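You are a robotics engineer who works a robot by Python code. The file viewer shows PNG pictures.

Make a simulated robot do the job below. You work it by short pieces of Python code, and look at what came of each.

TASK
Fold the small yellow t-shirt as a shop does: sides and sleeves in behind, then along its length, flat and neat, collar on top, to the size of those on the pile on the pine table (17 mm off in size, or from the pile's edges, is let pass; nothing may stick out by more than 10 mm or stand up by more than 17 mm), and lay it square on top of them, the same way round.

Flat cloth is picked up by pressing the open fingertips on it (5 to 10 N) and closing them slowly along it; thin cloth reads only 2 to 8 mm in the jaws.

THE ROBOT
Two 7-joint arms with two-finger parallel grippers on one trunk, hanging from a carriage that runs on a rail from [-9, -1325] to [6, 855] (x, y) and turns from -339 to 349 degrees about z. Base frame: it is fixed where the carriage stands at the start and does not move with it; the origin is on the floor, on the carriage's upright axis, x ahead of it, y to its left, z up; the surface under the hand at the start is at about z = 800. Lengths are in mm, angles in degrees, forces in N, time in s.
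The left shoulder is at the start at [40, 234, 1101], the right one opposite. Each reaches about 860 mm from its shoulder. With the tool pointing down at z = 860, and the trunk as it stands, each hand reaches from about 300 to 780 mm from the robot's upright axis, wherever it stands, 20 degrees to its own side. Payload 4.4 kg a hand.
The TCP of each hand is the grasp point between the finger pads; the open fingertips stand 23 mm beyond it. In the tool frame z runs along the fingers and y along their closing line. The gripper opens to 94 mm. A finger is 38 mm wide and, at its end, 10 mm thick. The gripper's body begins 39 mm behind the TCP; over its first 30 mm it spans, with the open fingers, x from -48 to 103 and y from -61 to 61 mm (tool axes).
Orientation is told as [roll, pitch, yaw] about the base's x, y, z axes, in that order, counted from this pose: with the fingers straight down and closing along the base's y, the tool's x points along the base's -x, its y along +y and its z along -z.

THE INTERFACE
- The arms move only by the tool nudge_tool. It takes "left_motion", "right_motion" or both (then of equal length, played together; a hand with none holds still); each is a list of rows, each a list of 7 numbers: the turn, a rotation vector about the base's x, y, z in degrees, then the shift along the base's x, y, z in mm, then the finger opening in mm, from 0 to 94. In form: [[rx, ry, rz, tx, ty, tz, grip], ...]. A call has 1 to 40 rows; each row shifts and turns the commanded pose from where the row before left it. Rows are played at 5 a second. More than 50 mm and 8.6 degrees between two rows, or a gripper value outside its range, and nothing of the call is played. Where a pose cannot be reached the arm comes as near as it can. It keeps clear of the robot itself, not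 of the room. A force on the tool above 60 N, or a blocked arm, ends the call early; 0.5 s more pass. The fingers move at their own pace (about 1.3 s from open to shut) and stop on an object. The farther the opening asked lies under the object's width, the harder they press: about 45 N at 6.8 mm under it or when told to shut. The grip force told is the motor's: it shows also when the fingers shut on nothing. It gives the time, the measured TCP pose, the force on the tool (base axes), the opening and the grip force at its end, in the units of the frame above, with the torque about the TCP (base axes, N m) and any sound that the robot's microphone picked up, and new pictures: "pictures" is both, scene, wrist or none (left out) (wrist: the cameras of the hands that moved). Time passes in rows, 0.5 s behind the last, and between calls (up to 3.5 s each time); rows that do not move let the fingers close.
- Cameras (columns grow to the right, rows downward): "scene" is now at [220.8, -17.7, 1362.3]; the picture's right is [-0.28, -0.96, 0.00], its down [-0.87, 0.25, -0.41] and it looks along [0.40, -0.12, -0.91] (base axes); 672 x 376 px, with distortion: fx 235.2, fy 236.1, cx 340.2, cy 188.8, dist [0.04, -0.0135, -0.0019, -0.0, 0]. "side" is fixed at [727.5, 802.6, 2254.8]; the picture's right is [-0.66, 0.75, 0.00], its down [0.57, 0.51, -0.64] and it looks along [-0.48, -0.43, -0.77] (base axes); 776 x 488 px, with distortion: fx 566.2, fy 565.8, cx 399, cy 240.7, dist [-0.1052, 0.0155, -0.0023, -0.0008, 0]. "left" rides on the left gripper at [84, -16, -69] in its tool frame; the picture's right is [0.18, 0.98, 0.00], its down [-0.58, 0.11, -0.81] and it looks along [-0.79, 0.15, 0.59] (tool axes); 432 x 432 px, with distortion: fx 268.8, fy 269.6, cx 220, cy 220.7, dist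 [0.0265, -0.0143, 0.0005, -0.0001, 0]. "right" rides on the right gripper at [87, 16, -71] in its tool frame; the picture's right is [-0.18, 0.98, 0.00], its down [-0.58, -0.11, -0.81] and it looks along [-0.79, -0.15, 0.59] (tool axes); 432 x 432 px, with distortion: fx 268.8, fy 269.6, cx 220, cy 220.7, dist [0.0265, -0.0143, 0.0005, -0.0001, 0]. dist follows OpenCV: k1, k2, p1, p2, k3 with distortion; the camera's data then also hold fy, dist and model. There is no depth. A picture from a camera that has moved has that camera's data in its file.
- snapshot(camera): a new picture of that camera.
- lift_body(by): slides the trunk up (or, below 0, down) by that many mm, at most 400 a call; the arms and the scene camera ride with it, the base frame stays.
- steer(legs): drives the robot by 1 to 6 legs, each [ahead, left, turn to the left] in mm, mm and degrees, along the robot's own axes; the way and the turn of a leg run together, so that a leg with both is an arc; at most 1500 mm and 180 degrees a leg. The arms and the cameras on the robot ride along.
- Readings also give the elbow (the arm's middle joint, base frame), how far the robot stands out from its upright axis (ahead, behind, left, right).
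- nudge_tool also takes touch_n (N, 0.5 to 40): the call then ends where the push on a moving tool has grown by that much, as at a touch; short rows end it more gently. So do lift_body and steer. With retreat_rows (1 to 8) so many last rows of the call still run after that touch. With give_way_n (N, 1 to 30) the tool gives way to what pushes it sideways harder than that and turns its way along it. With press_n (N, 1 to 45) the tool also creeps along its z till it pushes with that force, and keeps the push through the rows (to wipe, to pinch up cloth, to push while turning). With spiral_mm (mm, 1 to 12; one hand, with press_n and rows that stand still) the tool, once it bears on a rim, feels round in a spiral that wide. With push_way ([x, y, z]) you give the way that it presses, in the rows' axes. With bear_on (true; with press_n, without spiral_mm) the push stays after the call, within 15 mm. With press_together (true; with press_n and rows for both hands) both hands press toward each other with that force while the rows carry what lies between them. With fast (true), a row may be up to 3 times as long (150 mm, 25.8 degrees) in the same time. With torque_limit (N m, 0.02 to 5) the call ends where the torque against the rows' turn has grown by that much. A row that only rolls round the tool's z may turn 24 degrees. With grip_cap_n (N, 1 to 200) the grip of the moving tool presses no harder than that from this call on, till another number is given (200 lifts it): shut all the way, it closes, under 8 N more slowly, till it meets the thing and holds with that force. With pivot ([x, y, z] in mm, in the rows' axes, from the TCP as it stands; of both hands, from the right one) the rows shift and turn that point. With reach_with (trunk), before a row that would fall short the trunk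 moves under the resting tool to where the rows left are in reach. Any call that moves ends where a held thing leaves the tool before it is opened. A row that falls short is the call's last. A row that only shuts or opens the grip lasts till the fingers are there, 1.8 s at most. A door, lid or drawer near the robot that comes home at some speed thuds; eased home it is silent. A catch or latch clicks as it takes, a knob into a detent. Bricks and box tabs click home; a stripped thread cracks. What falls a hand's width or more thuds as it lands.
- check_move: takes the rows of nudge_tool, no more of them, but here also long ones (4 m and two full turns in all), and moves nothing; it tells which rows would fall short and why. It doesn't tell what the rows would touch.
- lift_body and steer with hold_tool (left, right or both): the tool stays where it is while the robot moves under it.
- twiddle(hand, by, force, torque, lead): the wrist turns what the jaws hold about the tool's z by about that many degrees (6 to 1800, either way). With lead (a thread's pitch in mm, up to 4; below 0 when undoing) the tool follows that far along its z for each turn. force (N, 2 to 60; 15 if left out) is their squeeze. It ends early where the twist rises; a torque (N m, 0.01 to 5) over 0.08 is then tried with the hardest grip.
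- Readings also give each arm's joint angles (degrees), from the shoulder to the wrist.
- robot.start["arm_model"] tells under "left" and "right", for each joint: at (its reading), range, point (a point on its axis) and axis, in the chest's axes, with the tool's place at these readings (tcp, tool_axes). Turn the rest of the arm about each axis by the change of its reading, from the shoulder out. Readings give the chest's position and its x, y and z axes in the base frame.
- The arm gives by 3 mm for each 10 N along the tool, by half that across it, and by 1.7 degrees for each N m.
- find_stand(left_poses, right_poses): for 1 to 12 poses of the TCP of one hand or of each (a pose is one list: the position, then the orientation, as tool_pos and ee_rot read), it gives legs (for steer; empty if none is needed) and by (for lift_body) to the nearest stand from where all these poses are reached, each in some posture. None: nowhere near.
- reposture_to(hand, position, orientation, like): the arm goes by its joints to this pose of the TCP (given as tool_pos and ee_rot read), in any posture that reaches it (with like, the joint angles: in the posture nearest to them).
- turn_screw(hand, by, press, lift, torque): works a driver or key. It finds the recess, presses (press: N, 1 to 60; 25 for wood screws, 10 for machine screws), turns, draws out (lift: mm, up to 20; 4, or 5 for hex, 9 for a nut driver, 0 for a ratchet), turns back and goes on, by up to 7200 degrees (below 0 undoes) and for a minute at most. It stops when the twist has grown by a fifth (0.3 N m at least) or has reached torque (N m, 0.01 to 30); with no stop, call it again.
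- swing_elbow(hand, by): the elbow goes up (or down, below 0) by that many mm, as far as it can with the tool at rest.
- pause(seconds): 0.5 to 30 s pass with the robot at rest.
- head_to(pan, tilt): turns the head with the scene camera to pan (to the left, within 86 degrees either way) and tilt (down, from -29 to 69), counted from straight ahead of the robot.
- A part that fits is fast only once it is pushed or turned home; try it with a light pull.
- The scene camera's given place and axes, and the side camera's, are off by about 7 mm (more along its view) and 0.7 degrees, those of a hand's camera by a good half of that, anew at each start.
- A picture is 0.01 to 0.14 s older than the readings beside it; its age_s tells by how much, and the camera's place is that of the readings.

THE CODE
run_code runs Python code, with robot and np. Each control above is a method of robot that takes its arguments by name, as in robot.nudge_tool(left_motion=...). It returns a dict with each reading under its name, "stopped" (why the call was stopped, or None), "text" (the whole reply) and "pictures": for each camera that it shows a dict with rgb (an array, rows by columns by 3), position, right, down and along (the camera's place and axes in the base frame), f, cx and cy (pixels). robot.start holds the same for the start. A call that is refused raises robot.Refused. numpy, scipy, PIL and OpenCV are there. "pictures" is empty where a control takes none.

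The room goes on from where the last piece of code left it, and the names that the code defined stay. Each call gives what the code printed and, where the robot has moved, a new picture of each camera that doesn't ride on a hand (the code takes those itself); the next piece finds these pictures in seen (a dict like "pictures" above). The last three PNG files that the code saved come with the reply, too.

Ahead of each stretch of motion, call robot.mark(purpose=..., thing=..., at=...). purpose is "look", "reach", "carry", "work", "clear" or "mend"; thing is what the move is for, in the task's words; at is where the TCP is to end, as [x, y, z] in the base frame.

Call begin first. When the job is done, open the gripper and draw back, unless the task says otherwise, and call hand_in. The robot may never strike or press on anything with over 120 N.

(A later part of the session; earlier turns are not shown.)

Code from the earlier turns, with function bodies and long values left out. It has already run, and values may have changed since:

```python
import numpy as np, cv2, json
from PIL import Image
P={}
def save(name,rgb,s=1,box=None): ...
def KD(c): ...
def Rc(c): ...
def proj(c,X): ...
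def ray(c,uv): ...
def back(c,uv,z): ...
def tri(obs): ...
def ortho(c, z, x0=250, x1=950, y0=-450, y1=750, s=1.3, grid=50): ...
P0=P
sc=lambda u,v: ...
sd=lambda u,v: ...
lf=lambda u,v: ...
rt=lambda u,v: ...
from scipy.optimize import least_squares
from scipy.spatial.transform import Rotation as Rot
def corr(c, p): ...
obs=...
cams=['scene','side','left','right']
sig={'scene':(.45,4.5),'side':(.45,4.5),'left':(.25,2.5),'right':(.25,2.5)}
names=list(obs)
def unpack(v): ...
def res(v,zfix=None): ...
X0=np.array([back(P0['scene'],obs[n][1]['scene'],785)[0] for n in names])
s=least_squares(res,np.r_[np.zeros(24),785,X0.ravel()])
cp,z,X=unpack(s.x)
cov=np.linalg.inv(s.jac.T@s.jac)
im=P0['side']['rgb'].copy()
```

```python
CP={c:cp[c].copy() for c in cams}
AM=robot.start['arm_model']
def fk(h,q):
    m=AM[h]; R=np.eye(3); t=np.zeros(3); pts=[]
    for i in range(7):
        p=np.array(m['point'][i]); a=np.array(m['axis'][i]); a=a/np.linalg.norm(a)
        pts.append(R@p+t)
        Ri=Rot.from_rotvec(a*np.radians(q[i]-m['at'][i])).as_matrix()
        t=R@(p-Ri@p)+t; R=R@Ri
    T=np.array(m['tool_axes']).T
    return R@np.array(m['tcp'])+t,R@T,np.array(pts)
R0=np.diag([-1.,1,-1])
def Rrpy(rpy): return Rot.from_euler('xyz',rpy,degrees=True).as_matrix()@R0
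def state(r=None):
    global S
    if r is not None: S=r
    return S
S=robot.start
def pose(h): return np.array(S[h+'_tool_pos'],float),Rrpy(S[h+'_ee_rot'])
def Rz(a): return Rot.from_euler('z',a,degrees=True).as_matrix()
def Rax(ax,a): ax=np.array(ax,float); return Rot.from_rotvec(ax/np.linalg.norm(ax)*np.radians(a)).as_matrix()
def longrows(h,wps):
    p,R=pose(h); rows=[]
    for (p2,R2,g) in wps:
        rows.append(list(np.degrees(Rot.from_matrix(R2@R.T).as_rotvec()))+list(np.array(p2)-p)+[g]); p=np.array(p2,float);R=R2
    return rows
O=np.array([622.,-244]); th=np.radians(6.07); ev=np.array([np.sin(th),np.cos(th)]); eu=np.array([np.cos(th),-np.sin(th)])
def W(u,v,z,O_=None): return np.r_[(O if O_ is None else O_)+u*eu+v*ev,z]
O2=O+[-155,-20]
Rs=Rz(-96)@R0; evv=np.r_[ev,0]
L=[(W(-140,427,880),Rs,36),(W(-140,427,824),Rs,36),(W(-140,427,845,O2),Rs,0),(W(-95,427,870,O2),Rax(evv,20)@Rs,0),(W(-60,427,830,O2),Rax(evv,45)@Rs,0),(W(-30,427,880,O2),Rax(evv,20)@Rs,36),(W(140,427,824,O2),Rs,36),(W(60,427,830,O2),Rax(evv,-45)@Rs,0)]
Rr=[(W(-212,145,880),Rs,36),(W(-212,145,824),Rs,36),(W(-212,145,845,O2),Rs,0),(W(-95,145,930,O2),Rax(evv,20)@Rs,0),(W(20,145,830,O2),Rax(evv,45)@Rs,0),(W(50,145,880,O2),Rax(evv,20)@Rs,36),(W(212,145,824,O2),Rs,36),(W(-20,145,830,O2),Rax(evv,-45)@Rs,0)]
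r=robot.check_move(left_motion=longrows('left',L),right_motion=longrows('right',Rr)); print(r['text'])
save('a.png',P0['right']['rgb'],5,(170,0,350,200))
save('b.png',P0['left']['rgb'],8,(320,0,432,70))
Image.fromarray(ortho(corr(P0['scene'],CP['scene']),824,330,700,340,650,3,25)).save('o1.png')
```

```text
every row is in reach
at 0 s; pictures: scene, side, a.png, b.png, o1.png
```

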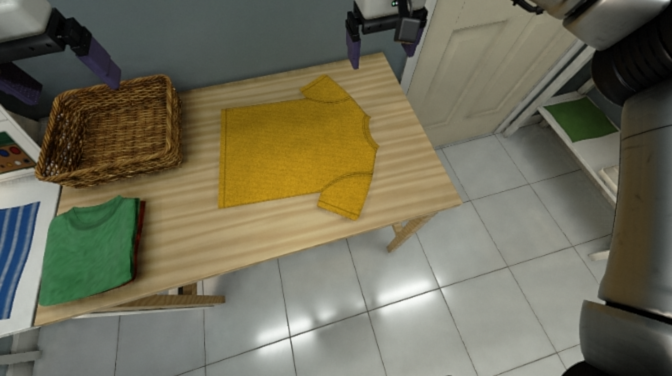

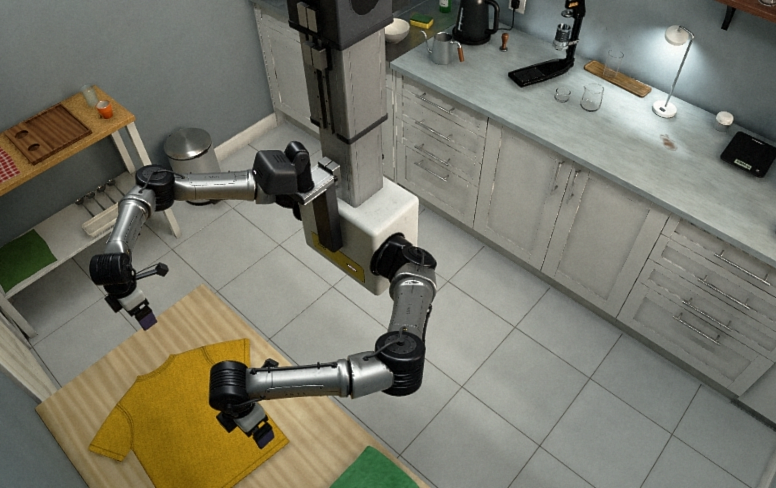

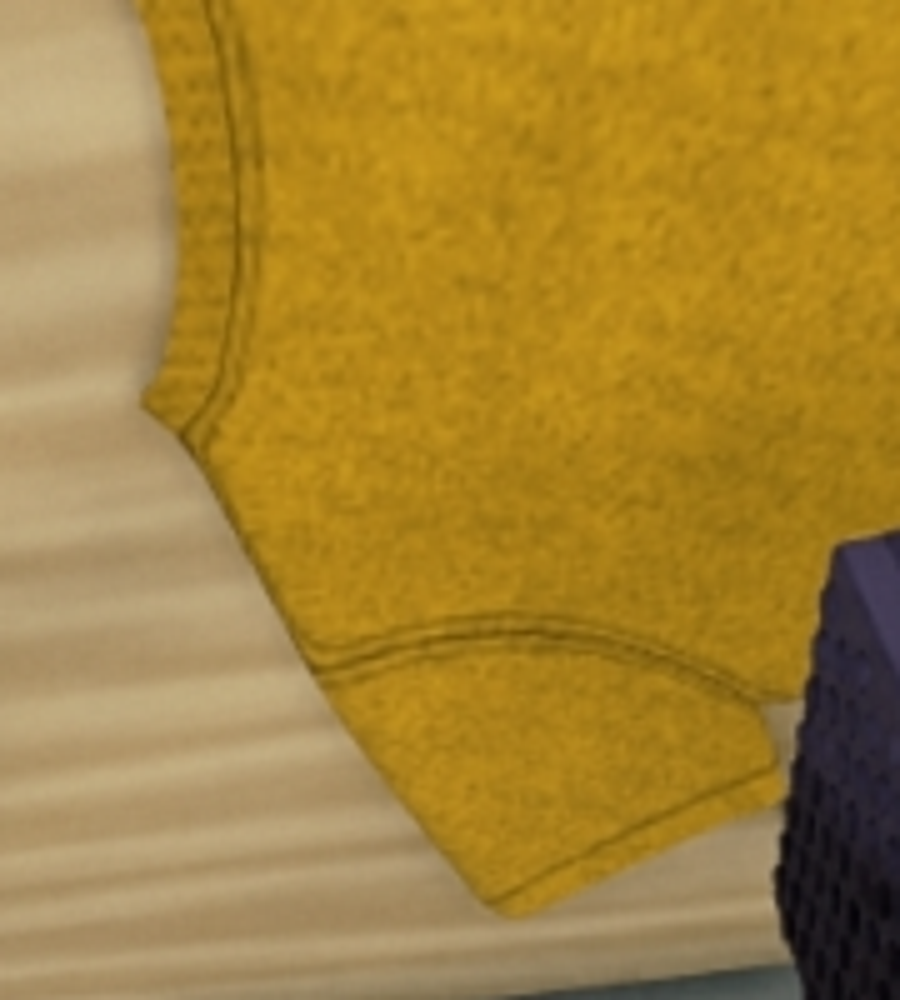

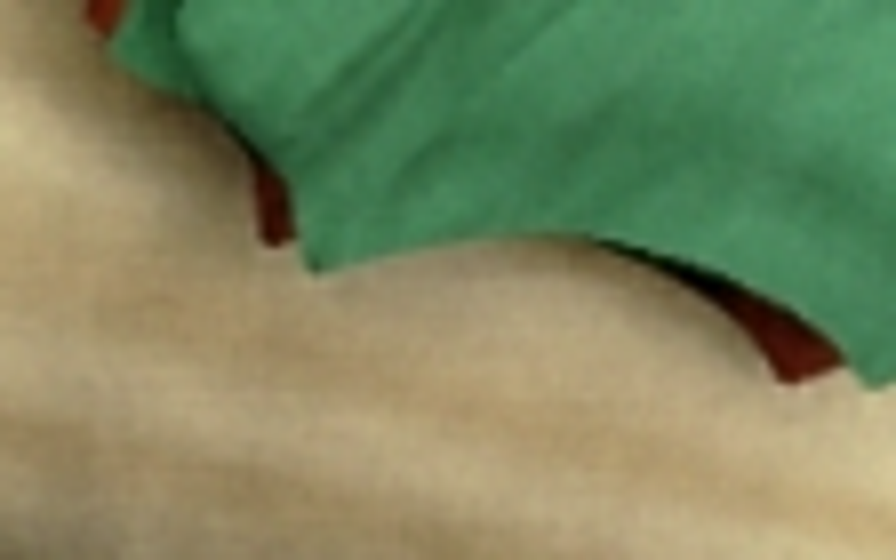

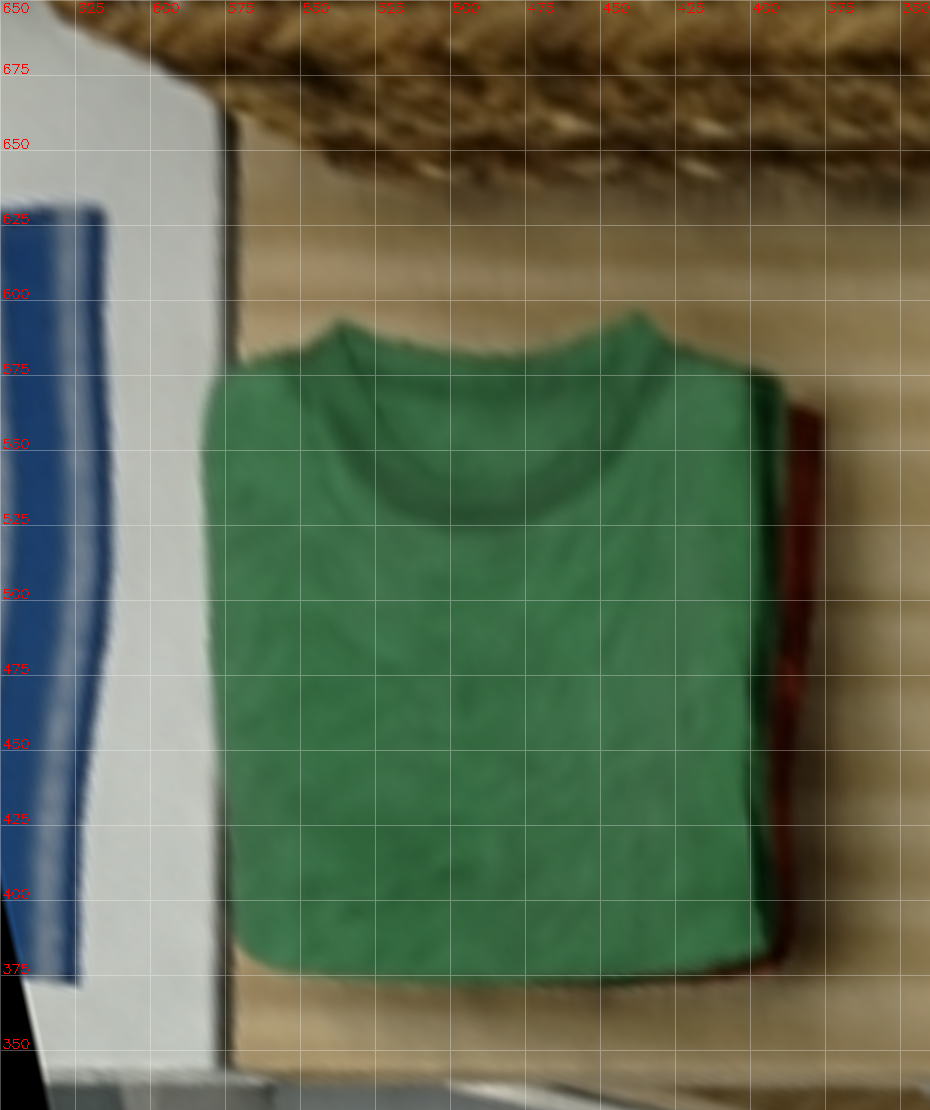

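```python
from scipy.spatial.transform import Slerp
from scipy.interpolate import PchipInterpolator
def ease(t,k=0.6): return (1-k)*t+k*(0.5-0.5*np.cos(np.pi*t))
def path(h,wps,n,ts=None,k=0.6,start=None,g0=None):
    p,R=pose(h) if start is None else start
    g=S[h+'_gripper_width'] if g0 is None else g0
    ps=np.array([p]+[w[0] for w in wps],float); Rs_=Rot.from_matrix([R]+[w[1] for w in wps]); gs=[g]+[w[2] for w in wps]
    if ts is None:
        d=[max(np.linalg.norm(ps[i+1]-ps[i])/45,np.degrees((Rs_[i+1]*Rs_[i].inv()).magnitude())/8,1e-3) for i in range(len(wps))]
        ts=np.r_[0,np.cumsum(d)]/sum(d)
    else: ts=np.r_[0,ts]/ts[-1]
    ts[-1]=1
    t=np.clip(ease(np.arange(1,n+1)/n,k),0,1)
    if len(wps)>1: pp=PchipInterpolator(ts,ps)(t)
    else: pp=ps[0]+t[:,None]*(ps[1]-ps[0])
    RR=Slerp(ts,Rs_)(t).as_matrix(); gg=np.interp(t,ts,gs)
    return rows_from(p,R,pp,RR,gg)
def rows_from(p,R,pp,RR,gg):
    rows=[]
    for a,b,c in zip(pp,RR,gg):
        rows.append([float(x) for x in list(np.degrees(Rot.from_matrix(b@R.T).as_rotvec()))+list(a-p)+[np.clip(c,0,94)]]); p=a;R=b
    return rows
def rowmax(rows):
    a=np.array(rows); return round(np.linalg.norm(a[:,:3],axis=1).max(),1),round(np.linalg.norm(a[:,3:6],axis=1).max(),1)
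def show(r):
    print('stopped:',r['stopped'],'t',r['clock'])
    for h in ['left','right']:
        if h+'_tool_pos' in r: print(h,r[h+'_tool_pos'],r[h+'_ee_rot'],'F',r[h+'_force'],'w',r[h+'_gripper_width'],'gf',r[h+'_grip_force'],'q',r[h+'_joint angles'],'elb',r[h+'_elbow'])
    print('chest',r.get('chest position'),r.get('robot x, y, heading'))
def upd(r):
    global S
    S=dict(S); S.update({k:v for k,v in r.items()}); return r
def go(L=None,R=None,**kw):
    a={}
    if L is not None: a['left_motion']=L
    if R is not None: a['right_motion']=R
    r=robot.nudge_tool(**a,**kw); upd(r); show(r); return r
def chk(L=None,R=None):
    a={}
    if L is not None: a['left_motion']=L; print('L',rowmax(L))
    if R is not None: a['right_motion']=R; print('R',rowmax(R))
    t=robot.check_move(**a)['text']; print(t); return t.startswith('every row')
LOG=[]
def snap(*cs):
    out={}
    for c in cs:
        raw=robot.snapshot(camera=c)['pictures'][c]; out[c]=corr(raw,CP[c]); out[c]['raw']=raw
    LOG.append(out); return out
def mark_fingers(im,h,x1,y1,s,p=None,R=None,w=None):
    if p is None: p,R=pose(h)
    if w is None: w=S[h+'_gripper_width']
    for sg in(-1,1):
        c=np.array([p+R@np.array([a,sg*(w/2+b),23]) for a,b in[(-19,0),(19,0),(19,10),(-19,10)]])
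        cv2.polylines(im,[np.round(np.c_[(y1-c[:,1])*s,(x1-c[:,0])*s]).astype(np.int32)],True,(0,0,255),1)
def local(c,h,z=801,r=110,s=3.5,p=None,R=None,w=None):
    q=pose(h)[0] if p is None else p
    x1=round(q[0])+r;y1=round(q[1])+r
    im=ortho(c,z,x1-2*r,x1,y1-2*r,y1,s,25); mark_fingers(im,h,x1,y1,s,p,R,w); return im
gL=W(-142,428,885); gR=W(-216,139,885)
RL=Rz(-96)@R0; RR_=Rz(-127)@R0
L=path('left',[(gL+[10,5,60],Rz(-85)@R0,44),(gL,RL,36)],22,ts=[.8,1])
R=path('right',[(gR+[20,-10,60],Rz(-108)@R0,44),(gR,RR_,36)],22,ts=[.8,1])
if chk(L,R):
    robot.mark(purpose='reach',thing='yellow t-shirt: near hem corner and near sleeve',at=list(gL-[0,0,60]))
    r=go(L,R)
    C=snap('left','right','scene','side')
    save('lr.png',np.hstack([C['left']['rgb'],C['right']['rgb']]),2)
    Image.fromarray(np.hstack([local(C['left'],'left'),local(C['right'],'right')])).save('o1.png')
```

```text
L (np.float64(6.5), np.float64(16.7))
R (np.float64(8.2), np.float64(18.2))
every row is in reach
stopped: None t 5.2
left [525.7, 196.4, 884.5] [-0.2, 0.1, -95.8] F [-0.1, -1.4, 0.1] w 35.0 gf 0.0 q [95.0, 40.8, -105.9, 101.9, 91.3, -77.1, -35.4] elb [343.0, 456.1, 1120.0]
right [421.5, -83.2, 884.4] [0.0, -0.1, -126.8] F [0.2, 0.8, 1.1] w 36.6 gf 0.1 q [99.8, 29.0, -111.1, 118.4, -90.1, 71.7, 34.6] elb [379.0, -391.0, 1149.0]
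chest [-0.1, -0.0, 1101.9] [-2.2, -1.3, -0.1]
at 5 s; pictures: scene, side, lr.png, o1.png
```

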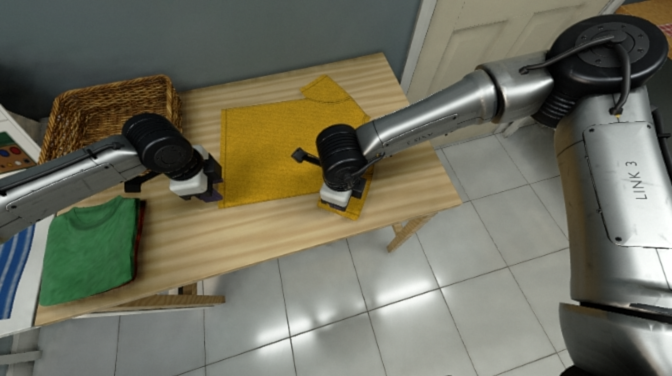

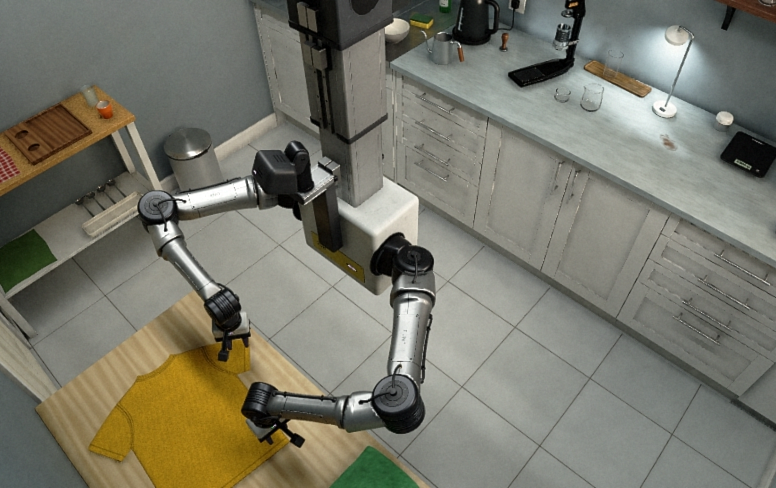

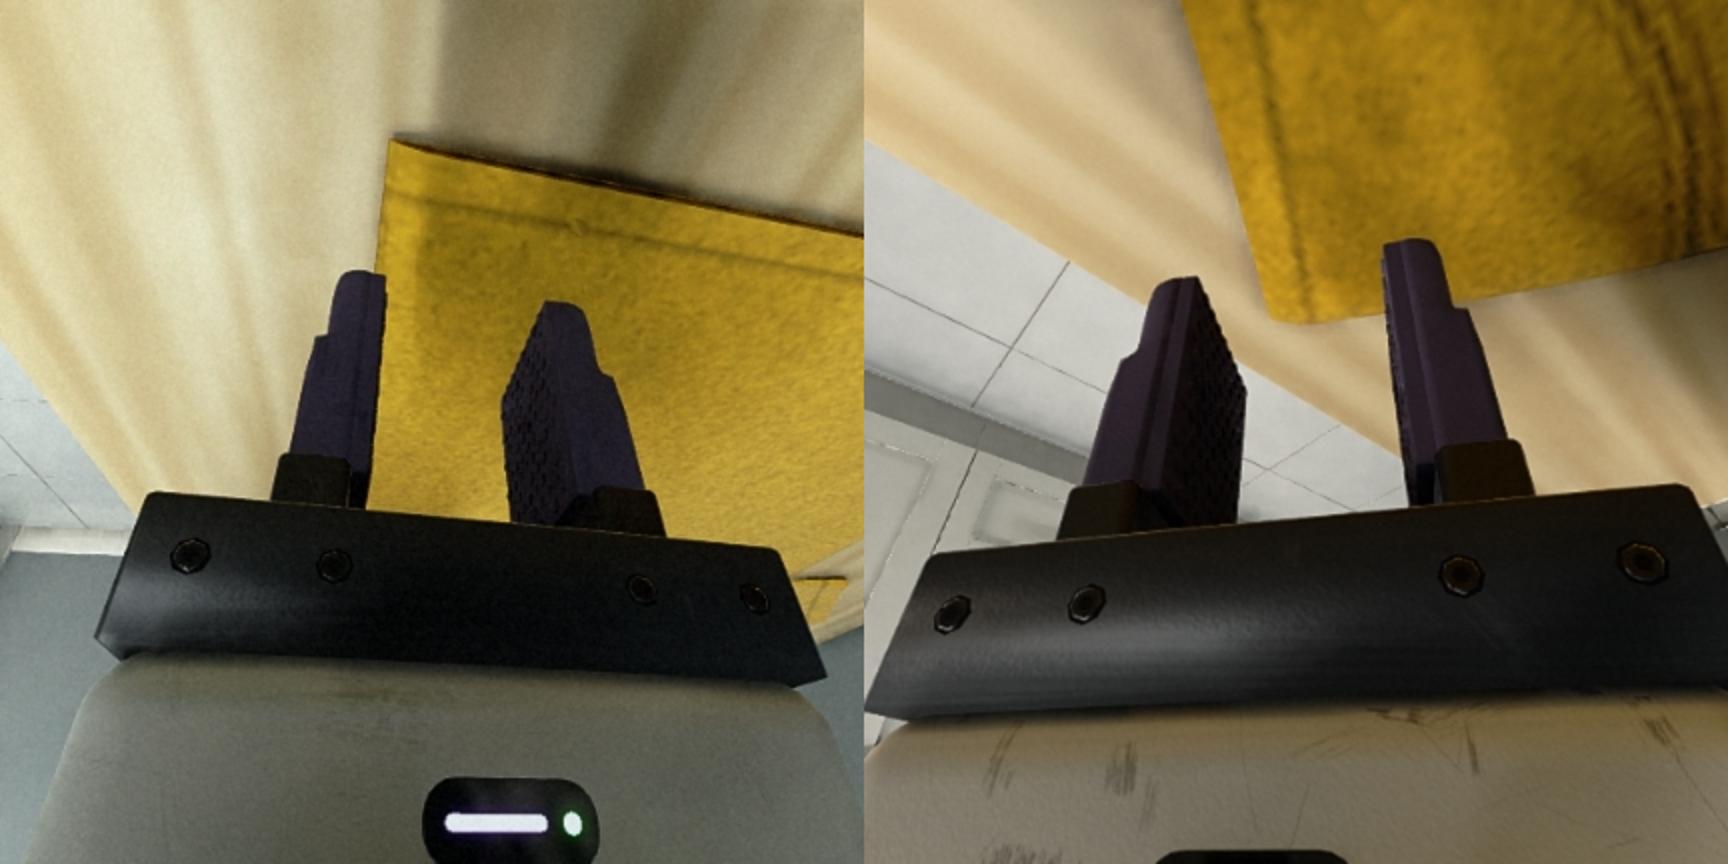

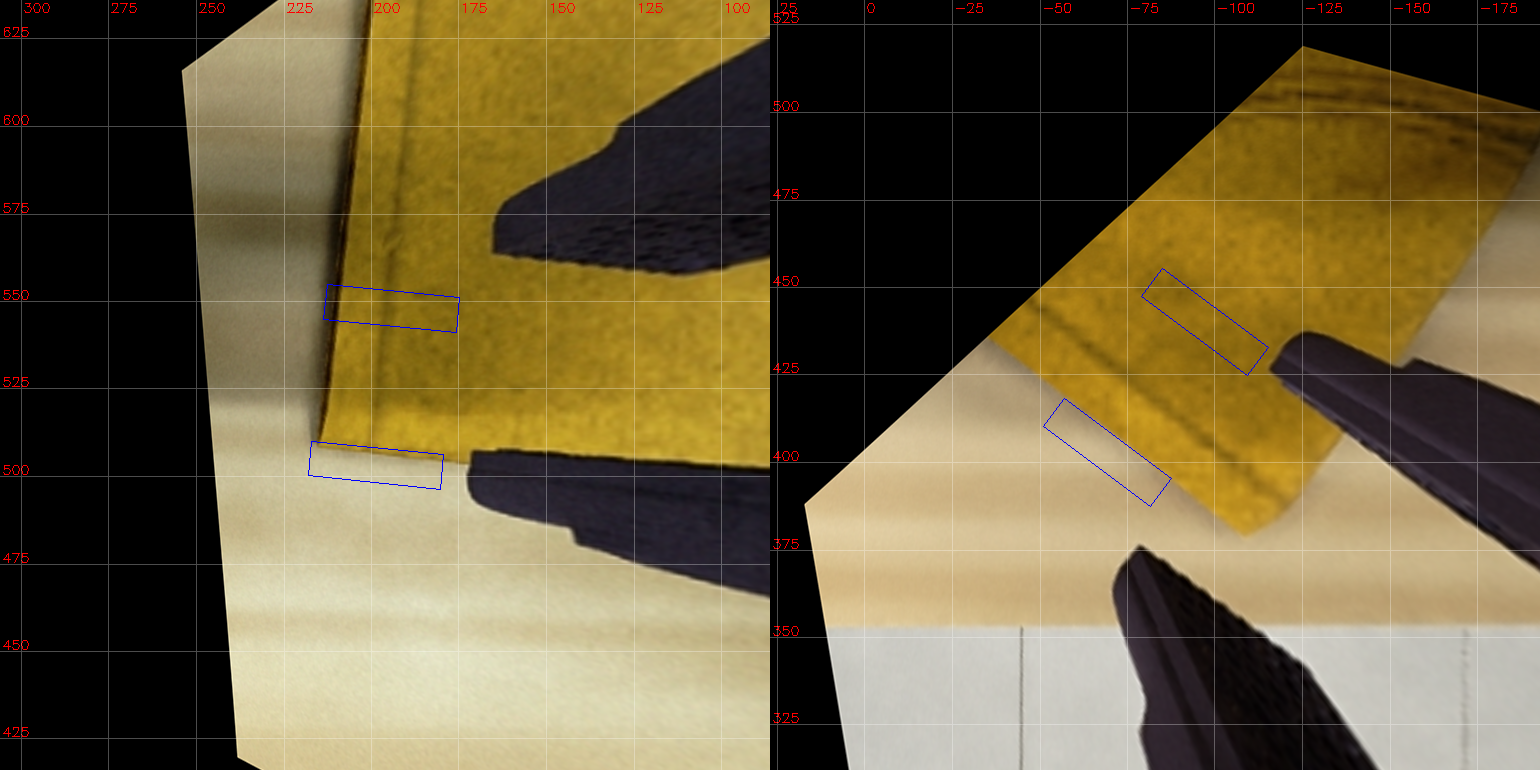

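```python
C1=C
VW={('s0'):('scene',P0['scene']),('d0'):('side',P0['side']),('l0'):('left',P0['left']),('r0'):('right',P0['right']),
    'l1':('left',C1['left']['raw']),'r1':('right',C1['right']['raw']),'s1':('scene',C1['scene']['raw']),'d1':('side',C1['side']['raw'])}
mp={'scene':'s0','side':'d0','left':'l0','right':'r0'}
OB={n:(t,{mp[c]:uv for c,uv in o.items()}) for n,(t,o) in obs.items() if t}
OB['hemN'][1]['l1']=lf(389,141)
OB['nsT'][1]['r1']=rt(1271,323)
# finger inner tip corners nearest to camera: (view, tool pose, width, uv minus, uv plus)
FG=[('l0',(np.array(robot.start['left_tool_pos']),Rrpy(robot.start['left_ee_rot'])),93.9,lf(246,252),lf(664,320)),
    ('r0',(np.array(robot.start['right_tool_pos']),Rrpy(robot.start['right_ee_rot'])),93.9,rt(1071,298),rt(1537,217)),
    ('l1',pose('left'),35.0,lf(386,275),lf(545,301)),
    ('r1',pose('right'),36.6,rt(1198,276),rt(1384,244))]
LN=[('r1',rt(866,143)),('r1',rt(1145,304)),('r1',rt(1396,455)),('s0',sc(1386,550)),('s0',sc(700,752)),('l1',lf(2,322)),('l1',lf(143,510))]
names=list(OB)
def res2(v,zfix=None):
    cp={c:v[6*i:6*i+6] for i,c in enumerate(cams)}; z=v[24]; fx,fz,fw,a,b=v[25:30]; X=v[30:].reshape(-1,2); r=[]
    C={k:corr(raw,cp[c]) for k,(c,raw) in VW.items()}
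    for c in cams: r+=list(cp[c][:3]/sig[c][0])+list(cp[c][3:]/sig[c][1])
    for n,x in zip(names,X):
        for k,uv in OB[n][1].items(): r+=list((proj(C[k],np.r_[x,z+2])[0]-uv)/(1.5 if k in('l1','r1') else 0.7))
    for k,(p,R),w,u1,u2 in FG:
        for sg,u in((-1,u1),(1,u2)): r+=list((proj(C[k],p+R@np.array([fx,sg*(w/2+fw),fz]))[0]-u)/1.0)
    r+=[(fx-19)/1.,(fz-23)/1.,fw/1.]
    for k,uv in LN:
        q=back(C[k],uv,z)[0]; r.append((q[0]-a-b*q[1]/1000)/2.0)
    if zfix: r.append((z-zfix)/0.7)
    return np.array(r)
v0=np.r_[np.concatenate([CP[c] for c in cams]),799,19,23,0,345,0,np.array([back(P0['scene'],OB[n][1]['s0'],800)[0][:2] for n in names]).ravel()]
def solve(zfix=None):
    global CP,vB,PT
    s=least_squares(res2,v0,args=(zfix,)); vB=v=s.x; cov=np.linalg.inv(s.jac.T@s.jac)
    print('z',v[24],np.sqrt(cov[24,24]),'cost',s.cost,len(s.fun),'finger',v[25:28],'edge',v[28:30])
    CP={c:v[6*i:6*i+6] for i,c in enumerate(cams)}
    for c in cams: print(c,np.round(CP[c],2))
    PT=dict(zip(names,v[30:].reshape(-1,2)))
    print({n:np.round(x,1).tolist() for n,x in PT.items()})
solve()
Image.fromarray(np.hstack([local(corr(C1[h]['raw'],CP[h]),h,vB[24]+2) for h in('left','right')])).save('o1.png')
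```

```text
z 796.2275123199344 1.996921211950914 cost 47.81291690913397 114 finger [19.06023471 23.69754953  0.51812144] edge [349.35066286   9.09503303]
scene [-0.42 -0.14 -0.33  2.77 -1.3  -1.43]
side [-0.43 -0.12 -0.52 -1.   -1.95  1.55]
left [  0.02   0.33   0.04  -1.79  -0.53 -11.03]
right [ 0.05  0.3  -0.19  0.48  0.49  4.77]
{'tNR': [344.7, -381.3], 'tFR': [937.3, -390.4], 'fsT': [892.0, -165.9], 'fsB': [849.0, -73.2], 'colF': [675.9, -253.9], 'colN': [567.6, -240.3], 'shF': [767.3, -222.1], 'shN': [487.7, -191.8], 'apF': [808.2, -80.0], 'nsT': [375.0, -108.9], 'hemN': [506.4, 216.4], 'hemF': [834.7, 180.6]}
at 5 s; pictures: o1.png
```

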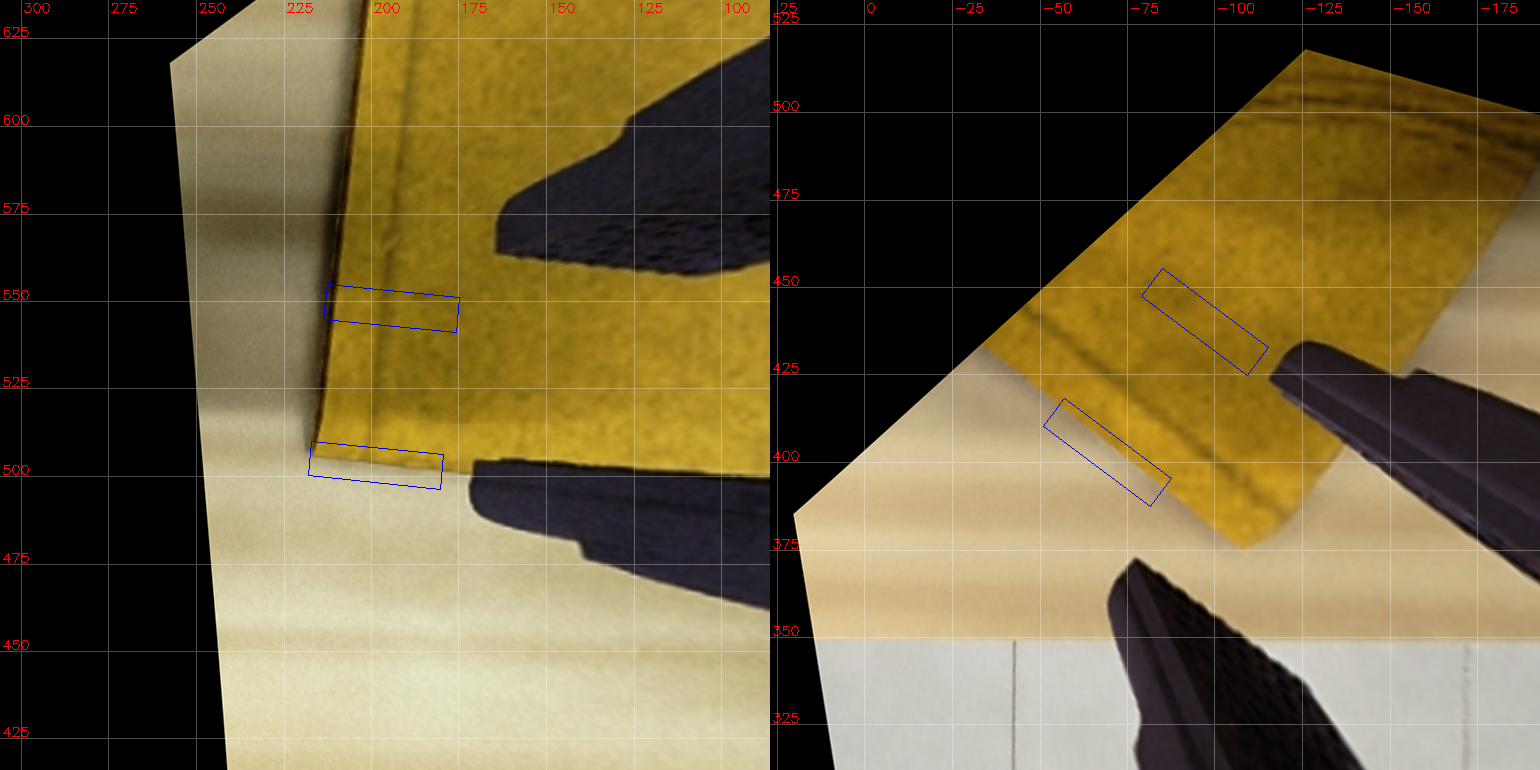

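```python
pL,RL=pose('left'); pR,RR_=pose('right')
RL=Rz(-96)@R0; RR_=Rz(-127)@R0
tL=np.r_[pL[:2]+2*eu-4*ev,831]; tR=np.r_[pR[:2]+4*RR_[:2,1]-12*RR_[:2,0],831]
print(tL,tR)
robot.mark(purpose='reach',thing='yellow t-shirt: near hem corner and near sleeve',at=list(tL-[0,0,7]))
r=go(path('left',[(tL,RL,36)],5,g0=36),path('right',[(tR,RR_,36)],5,g0=36))
z0=[[0,0,0,0,0,0,36]]*6
r=go(z0,z0,press_n=7)
print(r['text'])
C=snap('left','right')
save('lr.png',np.hstack([C['left']['rgb'],C['right']['rgb']]),2)
```

```text
[527.2658132  192.21093936 831.        ] [417.47276176 -95.19088621 831.        ]
stopped: None t 6.6
left [528.1, 192.1, 831.0] [0.2, 0.1, -96.3] F [2.2, -0.5, 1.0] w 35.0 gf 0.1 q [90.8, 39.0, -108.5, 99.7, 87.3, -72.1, -35.3] elb [350.0, 447.0, 1094.0]
right [418.3, -94.8, 831.3] [0.1, -0.1, -127.3] F [-0.1, 0.2, 1.1] w 36.6 gf 0.1 q [95.7, 29.4, -115.5, 117.8, -96.4, 67.8, 35.9] elb [380.0, -393.0, 1120.0]
chest [0.1, -0.0, 1099.6] [-2.2, -1.3, -0.1]
stopped: None t 8.4
left [528.8, 192.2, 825.4] [0.5, 0.1, -96.3] F [0.4, 0.6, 8.1] w 35.0 gf 0.0 q [90.2, 38.9, -108.6, 99.5, 86.5, -71.6, -35.2] elb [350.0, 447.0, 1091.0]
right [419.1, -94.4, 826.0] [0.1, 0.1, -127.2] F [2.2, 0.0, 5.9] w 35.6 gf 0.1 q [95.1, 29.3, -115.7, 117.6, -97.1, 67.4, 35.9] elb [380.0, -393.0, 1116.0]
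chest [0.5, 0.2, 1099.6] [-2.2, -1.3, -0.1]
clock: 8.4
left_tool_pos: [528.8, 192.2, 825.4]
left_ee_rot: [0.5, 0.1, -96.3]
left_force: [0.4, 0.6, 8.1]
left_mean force: [1.3, 0.37, 4.74]
left_ft_torque: [0.06, 0.12, 0.07]
left_gripper_width: 35.0
left_grip_force: 0.0
left_joint angles: [90.2, 38.9, -108.6, 99.5, 86.5, -71.6, -35.2]
left_elbow: [350.0, 447.0, 1091.0]
right_tool_pos: [419.1, -94.4, 826.0]
right_ee_rot: [0.1, 0.1, -127.2]
right_force: [2.2, 0.0, 5.9]
right_mean force: [0.82, -0.13, 3.12]
right_ft_torque: [0.11, 0.11, 0.2]
right_gripper_width: 35.6
right_grip_force: 0.1
right_joint angles: [95.1, 29.3, -115.7, 117.6, -97.1, 67.4, 35.9]
right_elbow: [380.0, -393.0, 1116.0]
left joints allow a turn about the tool's z of: [130.0, -210.0]
right joints allow a turn about the tool's z of: [140.0, -210.0]
trunk travel left (down, up): [-318.0, 452.0]
robot x, y, heading: [-2.2, -1.3, -0.1]
stands out: [580.0, 90.0, 520.0, 470.0]
chest position: [0.5, 0.2, 1099.6]
chest axes: [[1.0, 0.0001, 0.0005], [-0.0001, 1.0, 0.0002], [-0.0005, -0.0002, 1.0]]
head pan, tilt: [-16.2, 65.6]
at 8 s; pictures: scene, side, lr.png
```

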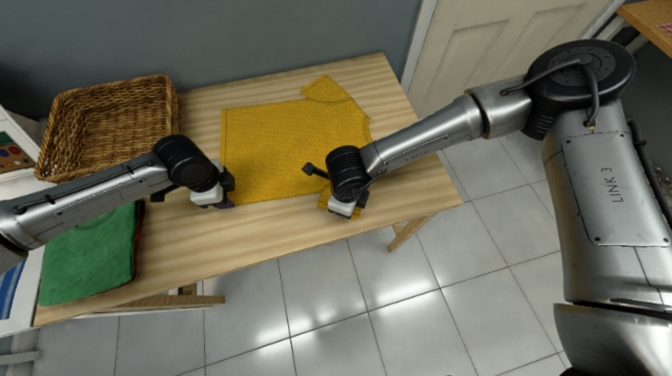

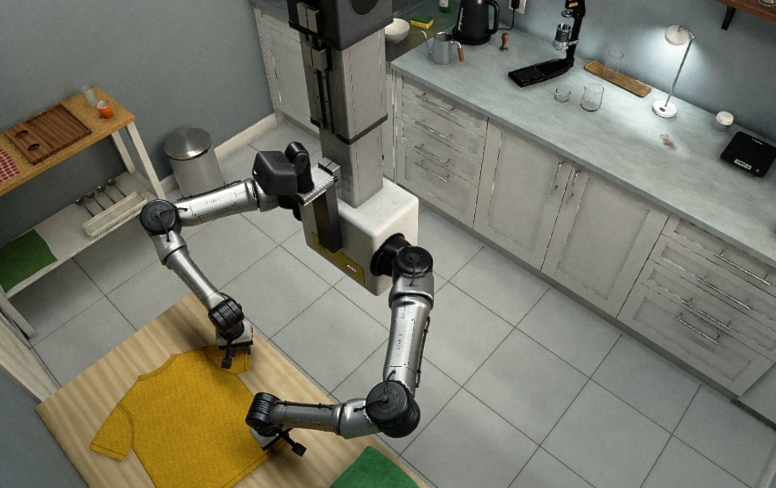

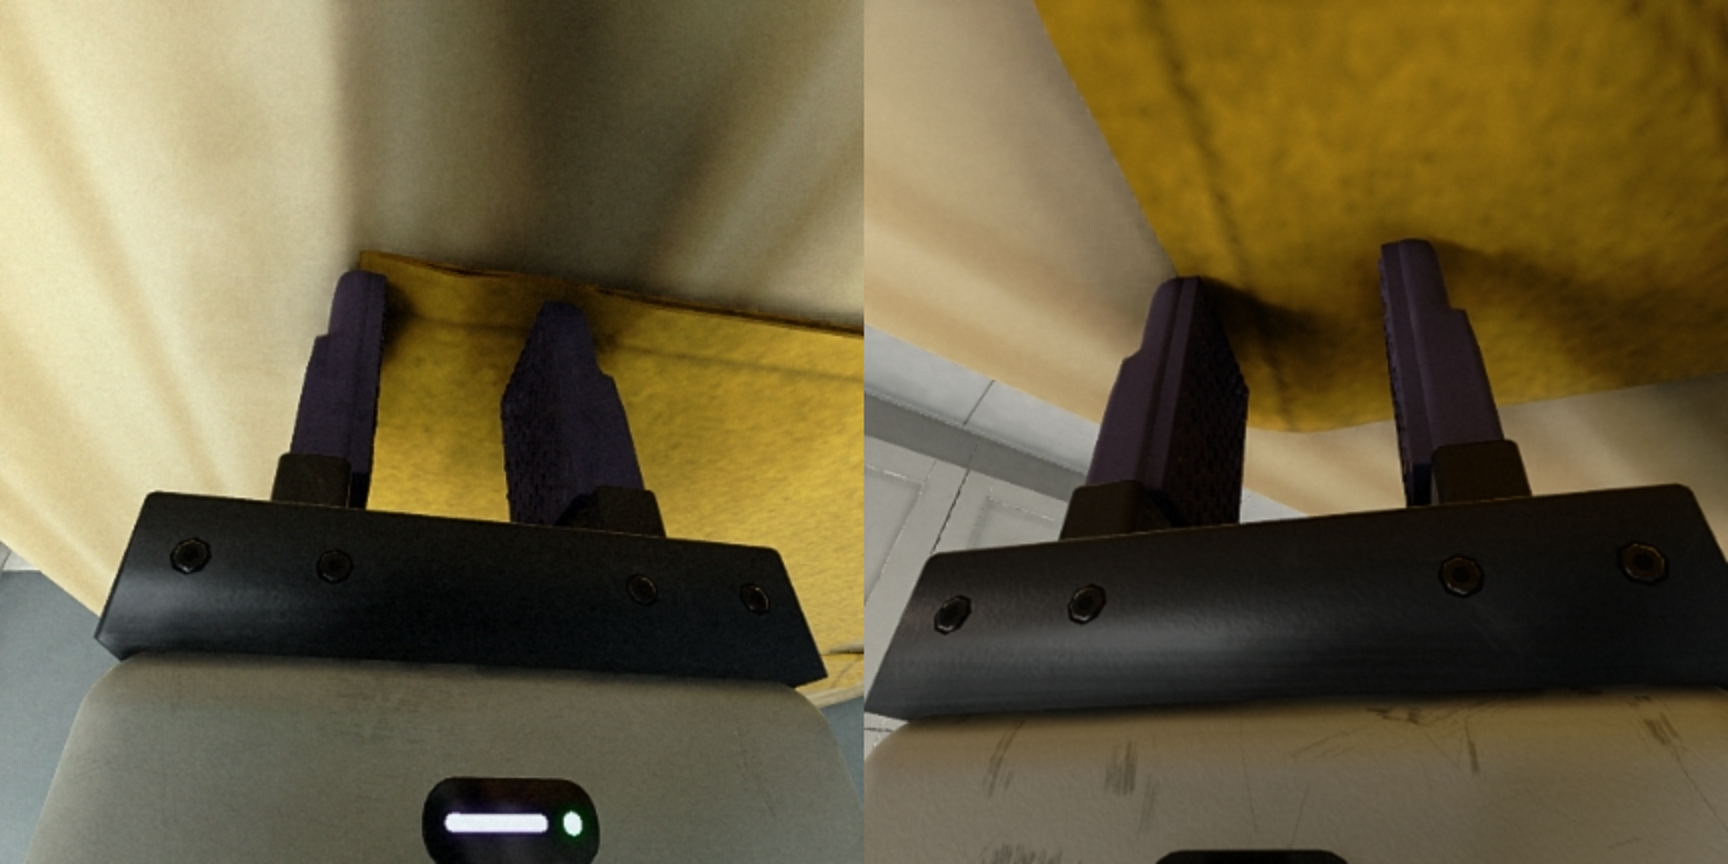

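```python
def closerows(w,step=4,pre=2,post=2):
    g=[w]*pre+list(np.arange(w-step,0,-step))+[0]*post
    return [[0,0,0,0,0,0,float(x)] for x in g]
c=closerows(36)
r=go(c,c,press_n=8)
C=snap('left','right')
save('lr.png',np.hstack([C['left']['rgb'],C['right']['rgb']]),2)
```

```text
stopped: None t 13.0
left [529.7, 192.0, 825.7] [0.3, 0.0, -96.4] F [2.3, -0.6, 7.5] w 4.3 gf 28.1 q [90.0, 38.9, -108.3, 99.2, 86.7, -71.8, -35.6] elb [350.0, 447.0, 1090.0]
right [419.3, -94.7, 826.0] [0.3, 0.3, -127.1] F [0.7, 0.7, 7.6] w 3.7 gf 45.5 q [95.0, 29.4, -115.7, 117.8, -97.6, 67.4, 36.0] elb [380.0, -393.0, 1116.0]
chest [0.8, 0.1, 1099.6] [-2.2, -1.3, -0.1]
at 13 s; pictures: scene, side, lr.png
```

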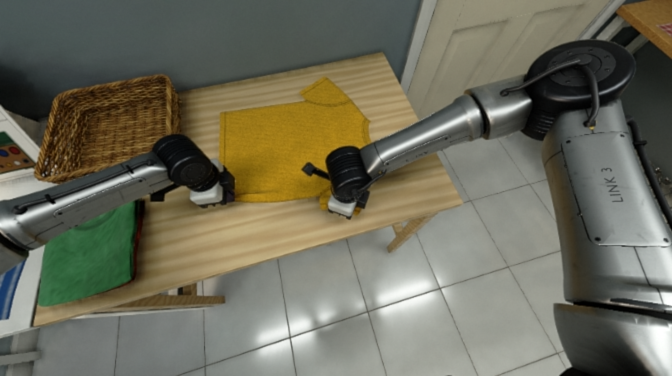

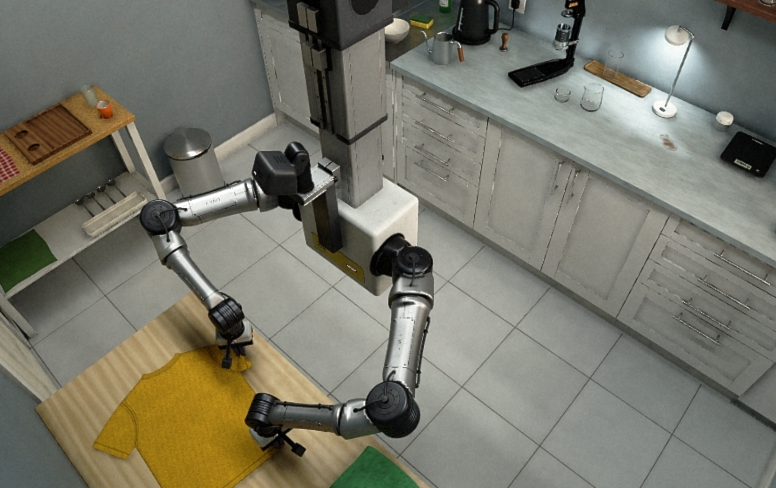

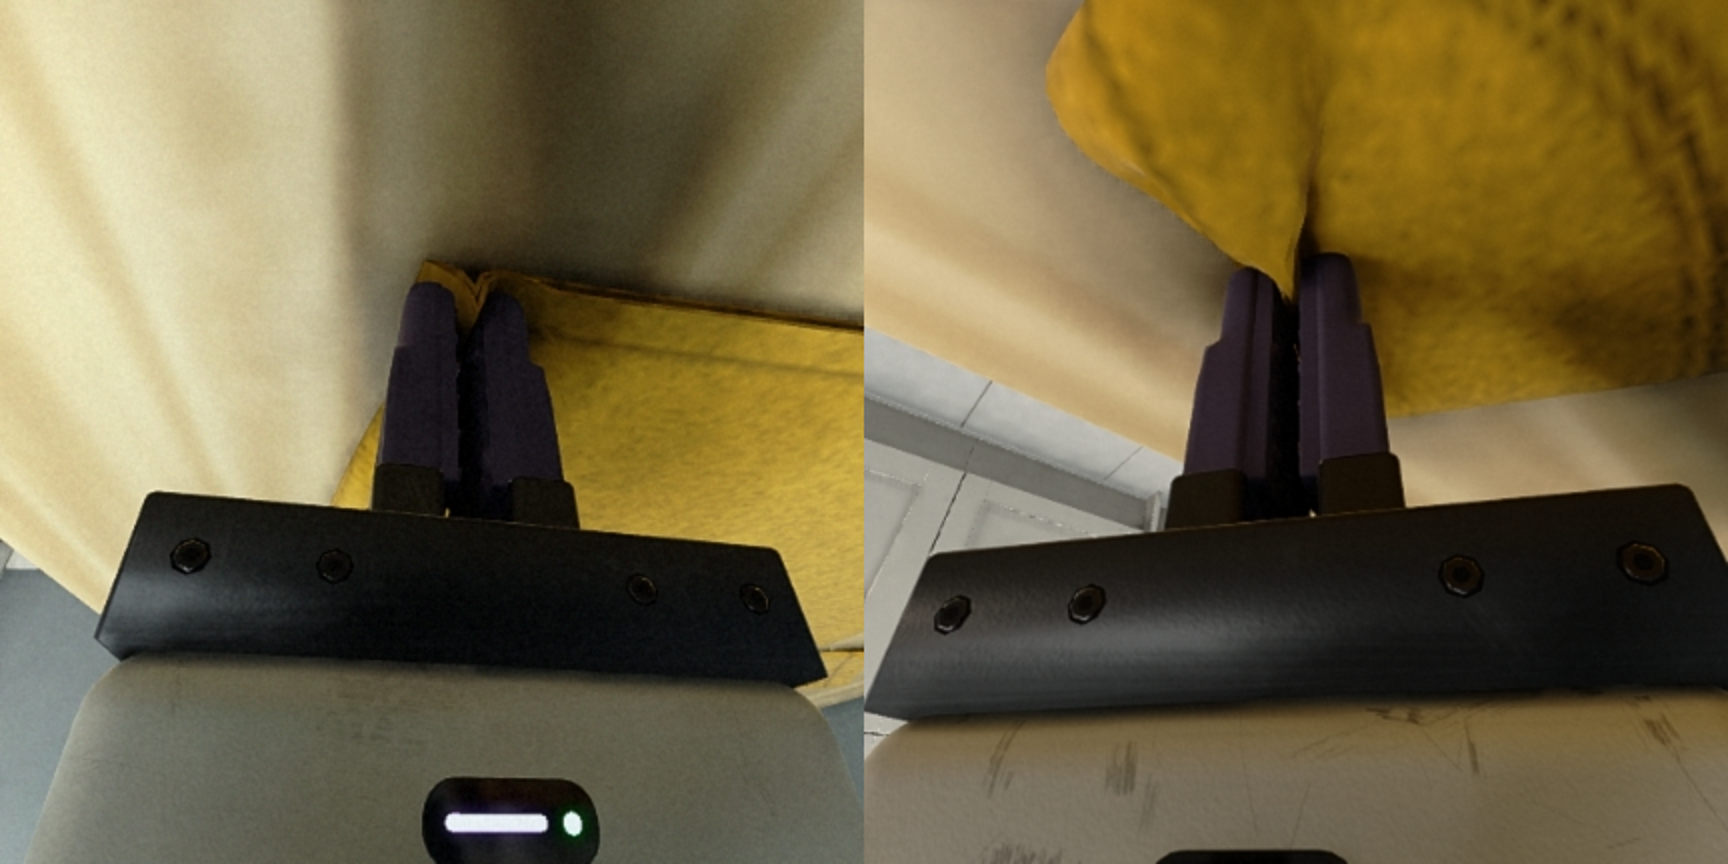

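```python
solve(800)
pL,_=pose('left'); pR,_=pose('right')
d=np.array([-140,-20,0])
L=path('left',[(pL+[-8,-1,12],RL,0),(pL+d+[0,0,14],RL,0)],12,ts=[.15,1],g0=0)
R=path('right',[(pR+[-8,-1,12],RR_,0),(pR+d+[0,0,14],RR_,0)],12,ts=[.15,1],g0=0)
if chk(L,R):
    robot.mark(purpose='work',thing='yellow t-shirt: draw it into reach for the side folds',at=list(pL+d+[0,0,14]))
    r=go(L,R)
    C=snap('left','right','scene','side')
    save('lr.png',np.hstack([C['left']['rgb'],C['right']['rgb']]),2)
    Image.fromarray(ortho(C['scene'],802,230,830,-400,300,1.8)).save('o1.png')
    Image.fromarray(ortho(C['side'],802,230,830,-400,300,1.8)).save('o2.png')
```

```text
z 799.5823347695061 0.6600530535091279 cost 49.41545585961425 115 finger [18.4771266  23.09788055  0.5619682 ] edge [351.03081968  10.08327198]
scene [-0.45 -0.12 -0.35  2.09 -2.72 -2.33]
side [-0.44 -0.1  -0.54 -1.21 -2.14  2.13]
left [  0.11   0.39   0.09  -1.75   0.17 -11.12]
right [ 0.17  0.2  -0.23  0.37  1.15  4.6 ]
{'tNR': [345.5, -379.7], 'tFR': [936.7, -388.9], 'fsT': [891.5, -165.3], 'fsB': [848.6, -72.4], 'colF': [676.0, -253.0], 'colN': [567.8, -239.2], 'shF': [767.1, -221.4], 'shN': [488.2, -190.8], 'apF': [807.9, -79.8], 'nsT': [376.1, -108.2], 'hemN': [506.5, 216.8], 'hemF': [834.2, 180.5]}
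L (np.float64(0.2), np.float64(18.6))
R (np.float64(0.2), np.float64(18.6))
every row is in reach
stopped: None t 15.9
left [387.3, 172.6, 836.3] [-0.2, 0.1, -95.9] F [1.5, -0.8, 2.6] w 4.3 gf 27.8 q [90.8, 45.2, -109.9, 127.7, 78.5, -74.5, -11.9] elb [325.0, 479.0, 1092.0]
right [277.9, -115.0, 837.1] [-0.3, -0.5, -127.1] F [1.1, -0.8, -0.3] w 3.4 gf 44.8 q [94.6, 31.6, -118.0, 142.9, -108.0, 71.6, 60.3] elb [374.0, -407.0, 1111.0]
chest [0.1, 0.0, 1098.5] [-2.2, -1.3, -0.1]
at 16 s; pictures: scene, side, lr.png, o1.png, o2.png
```

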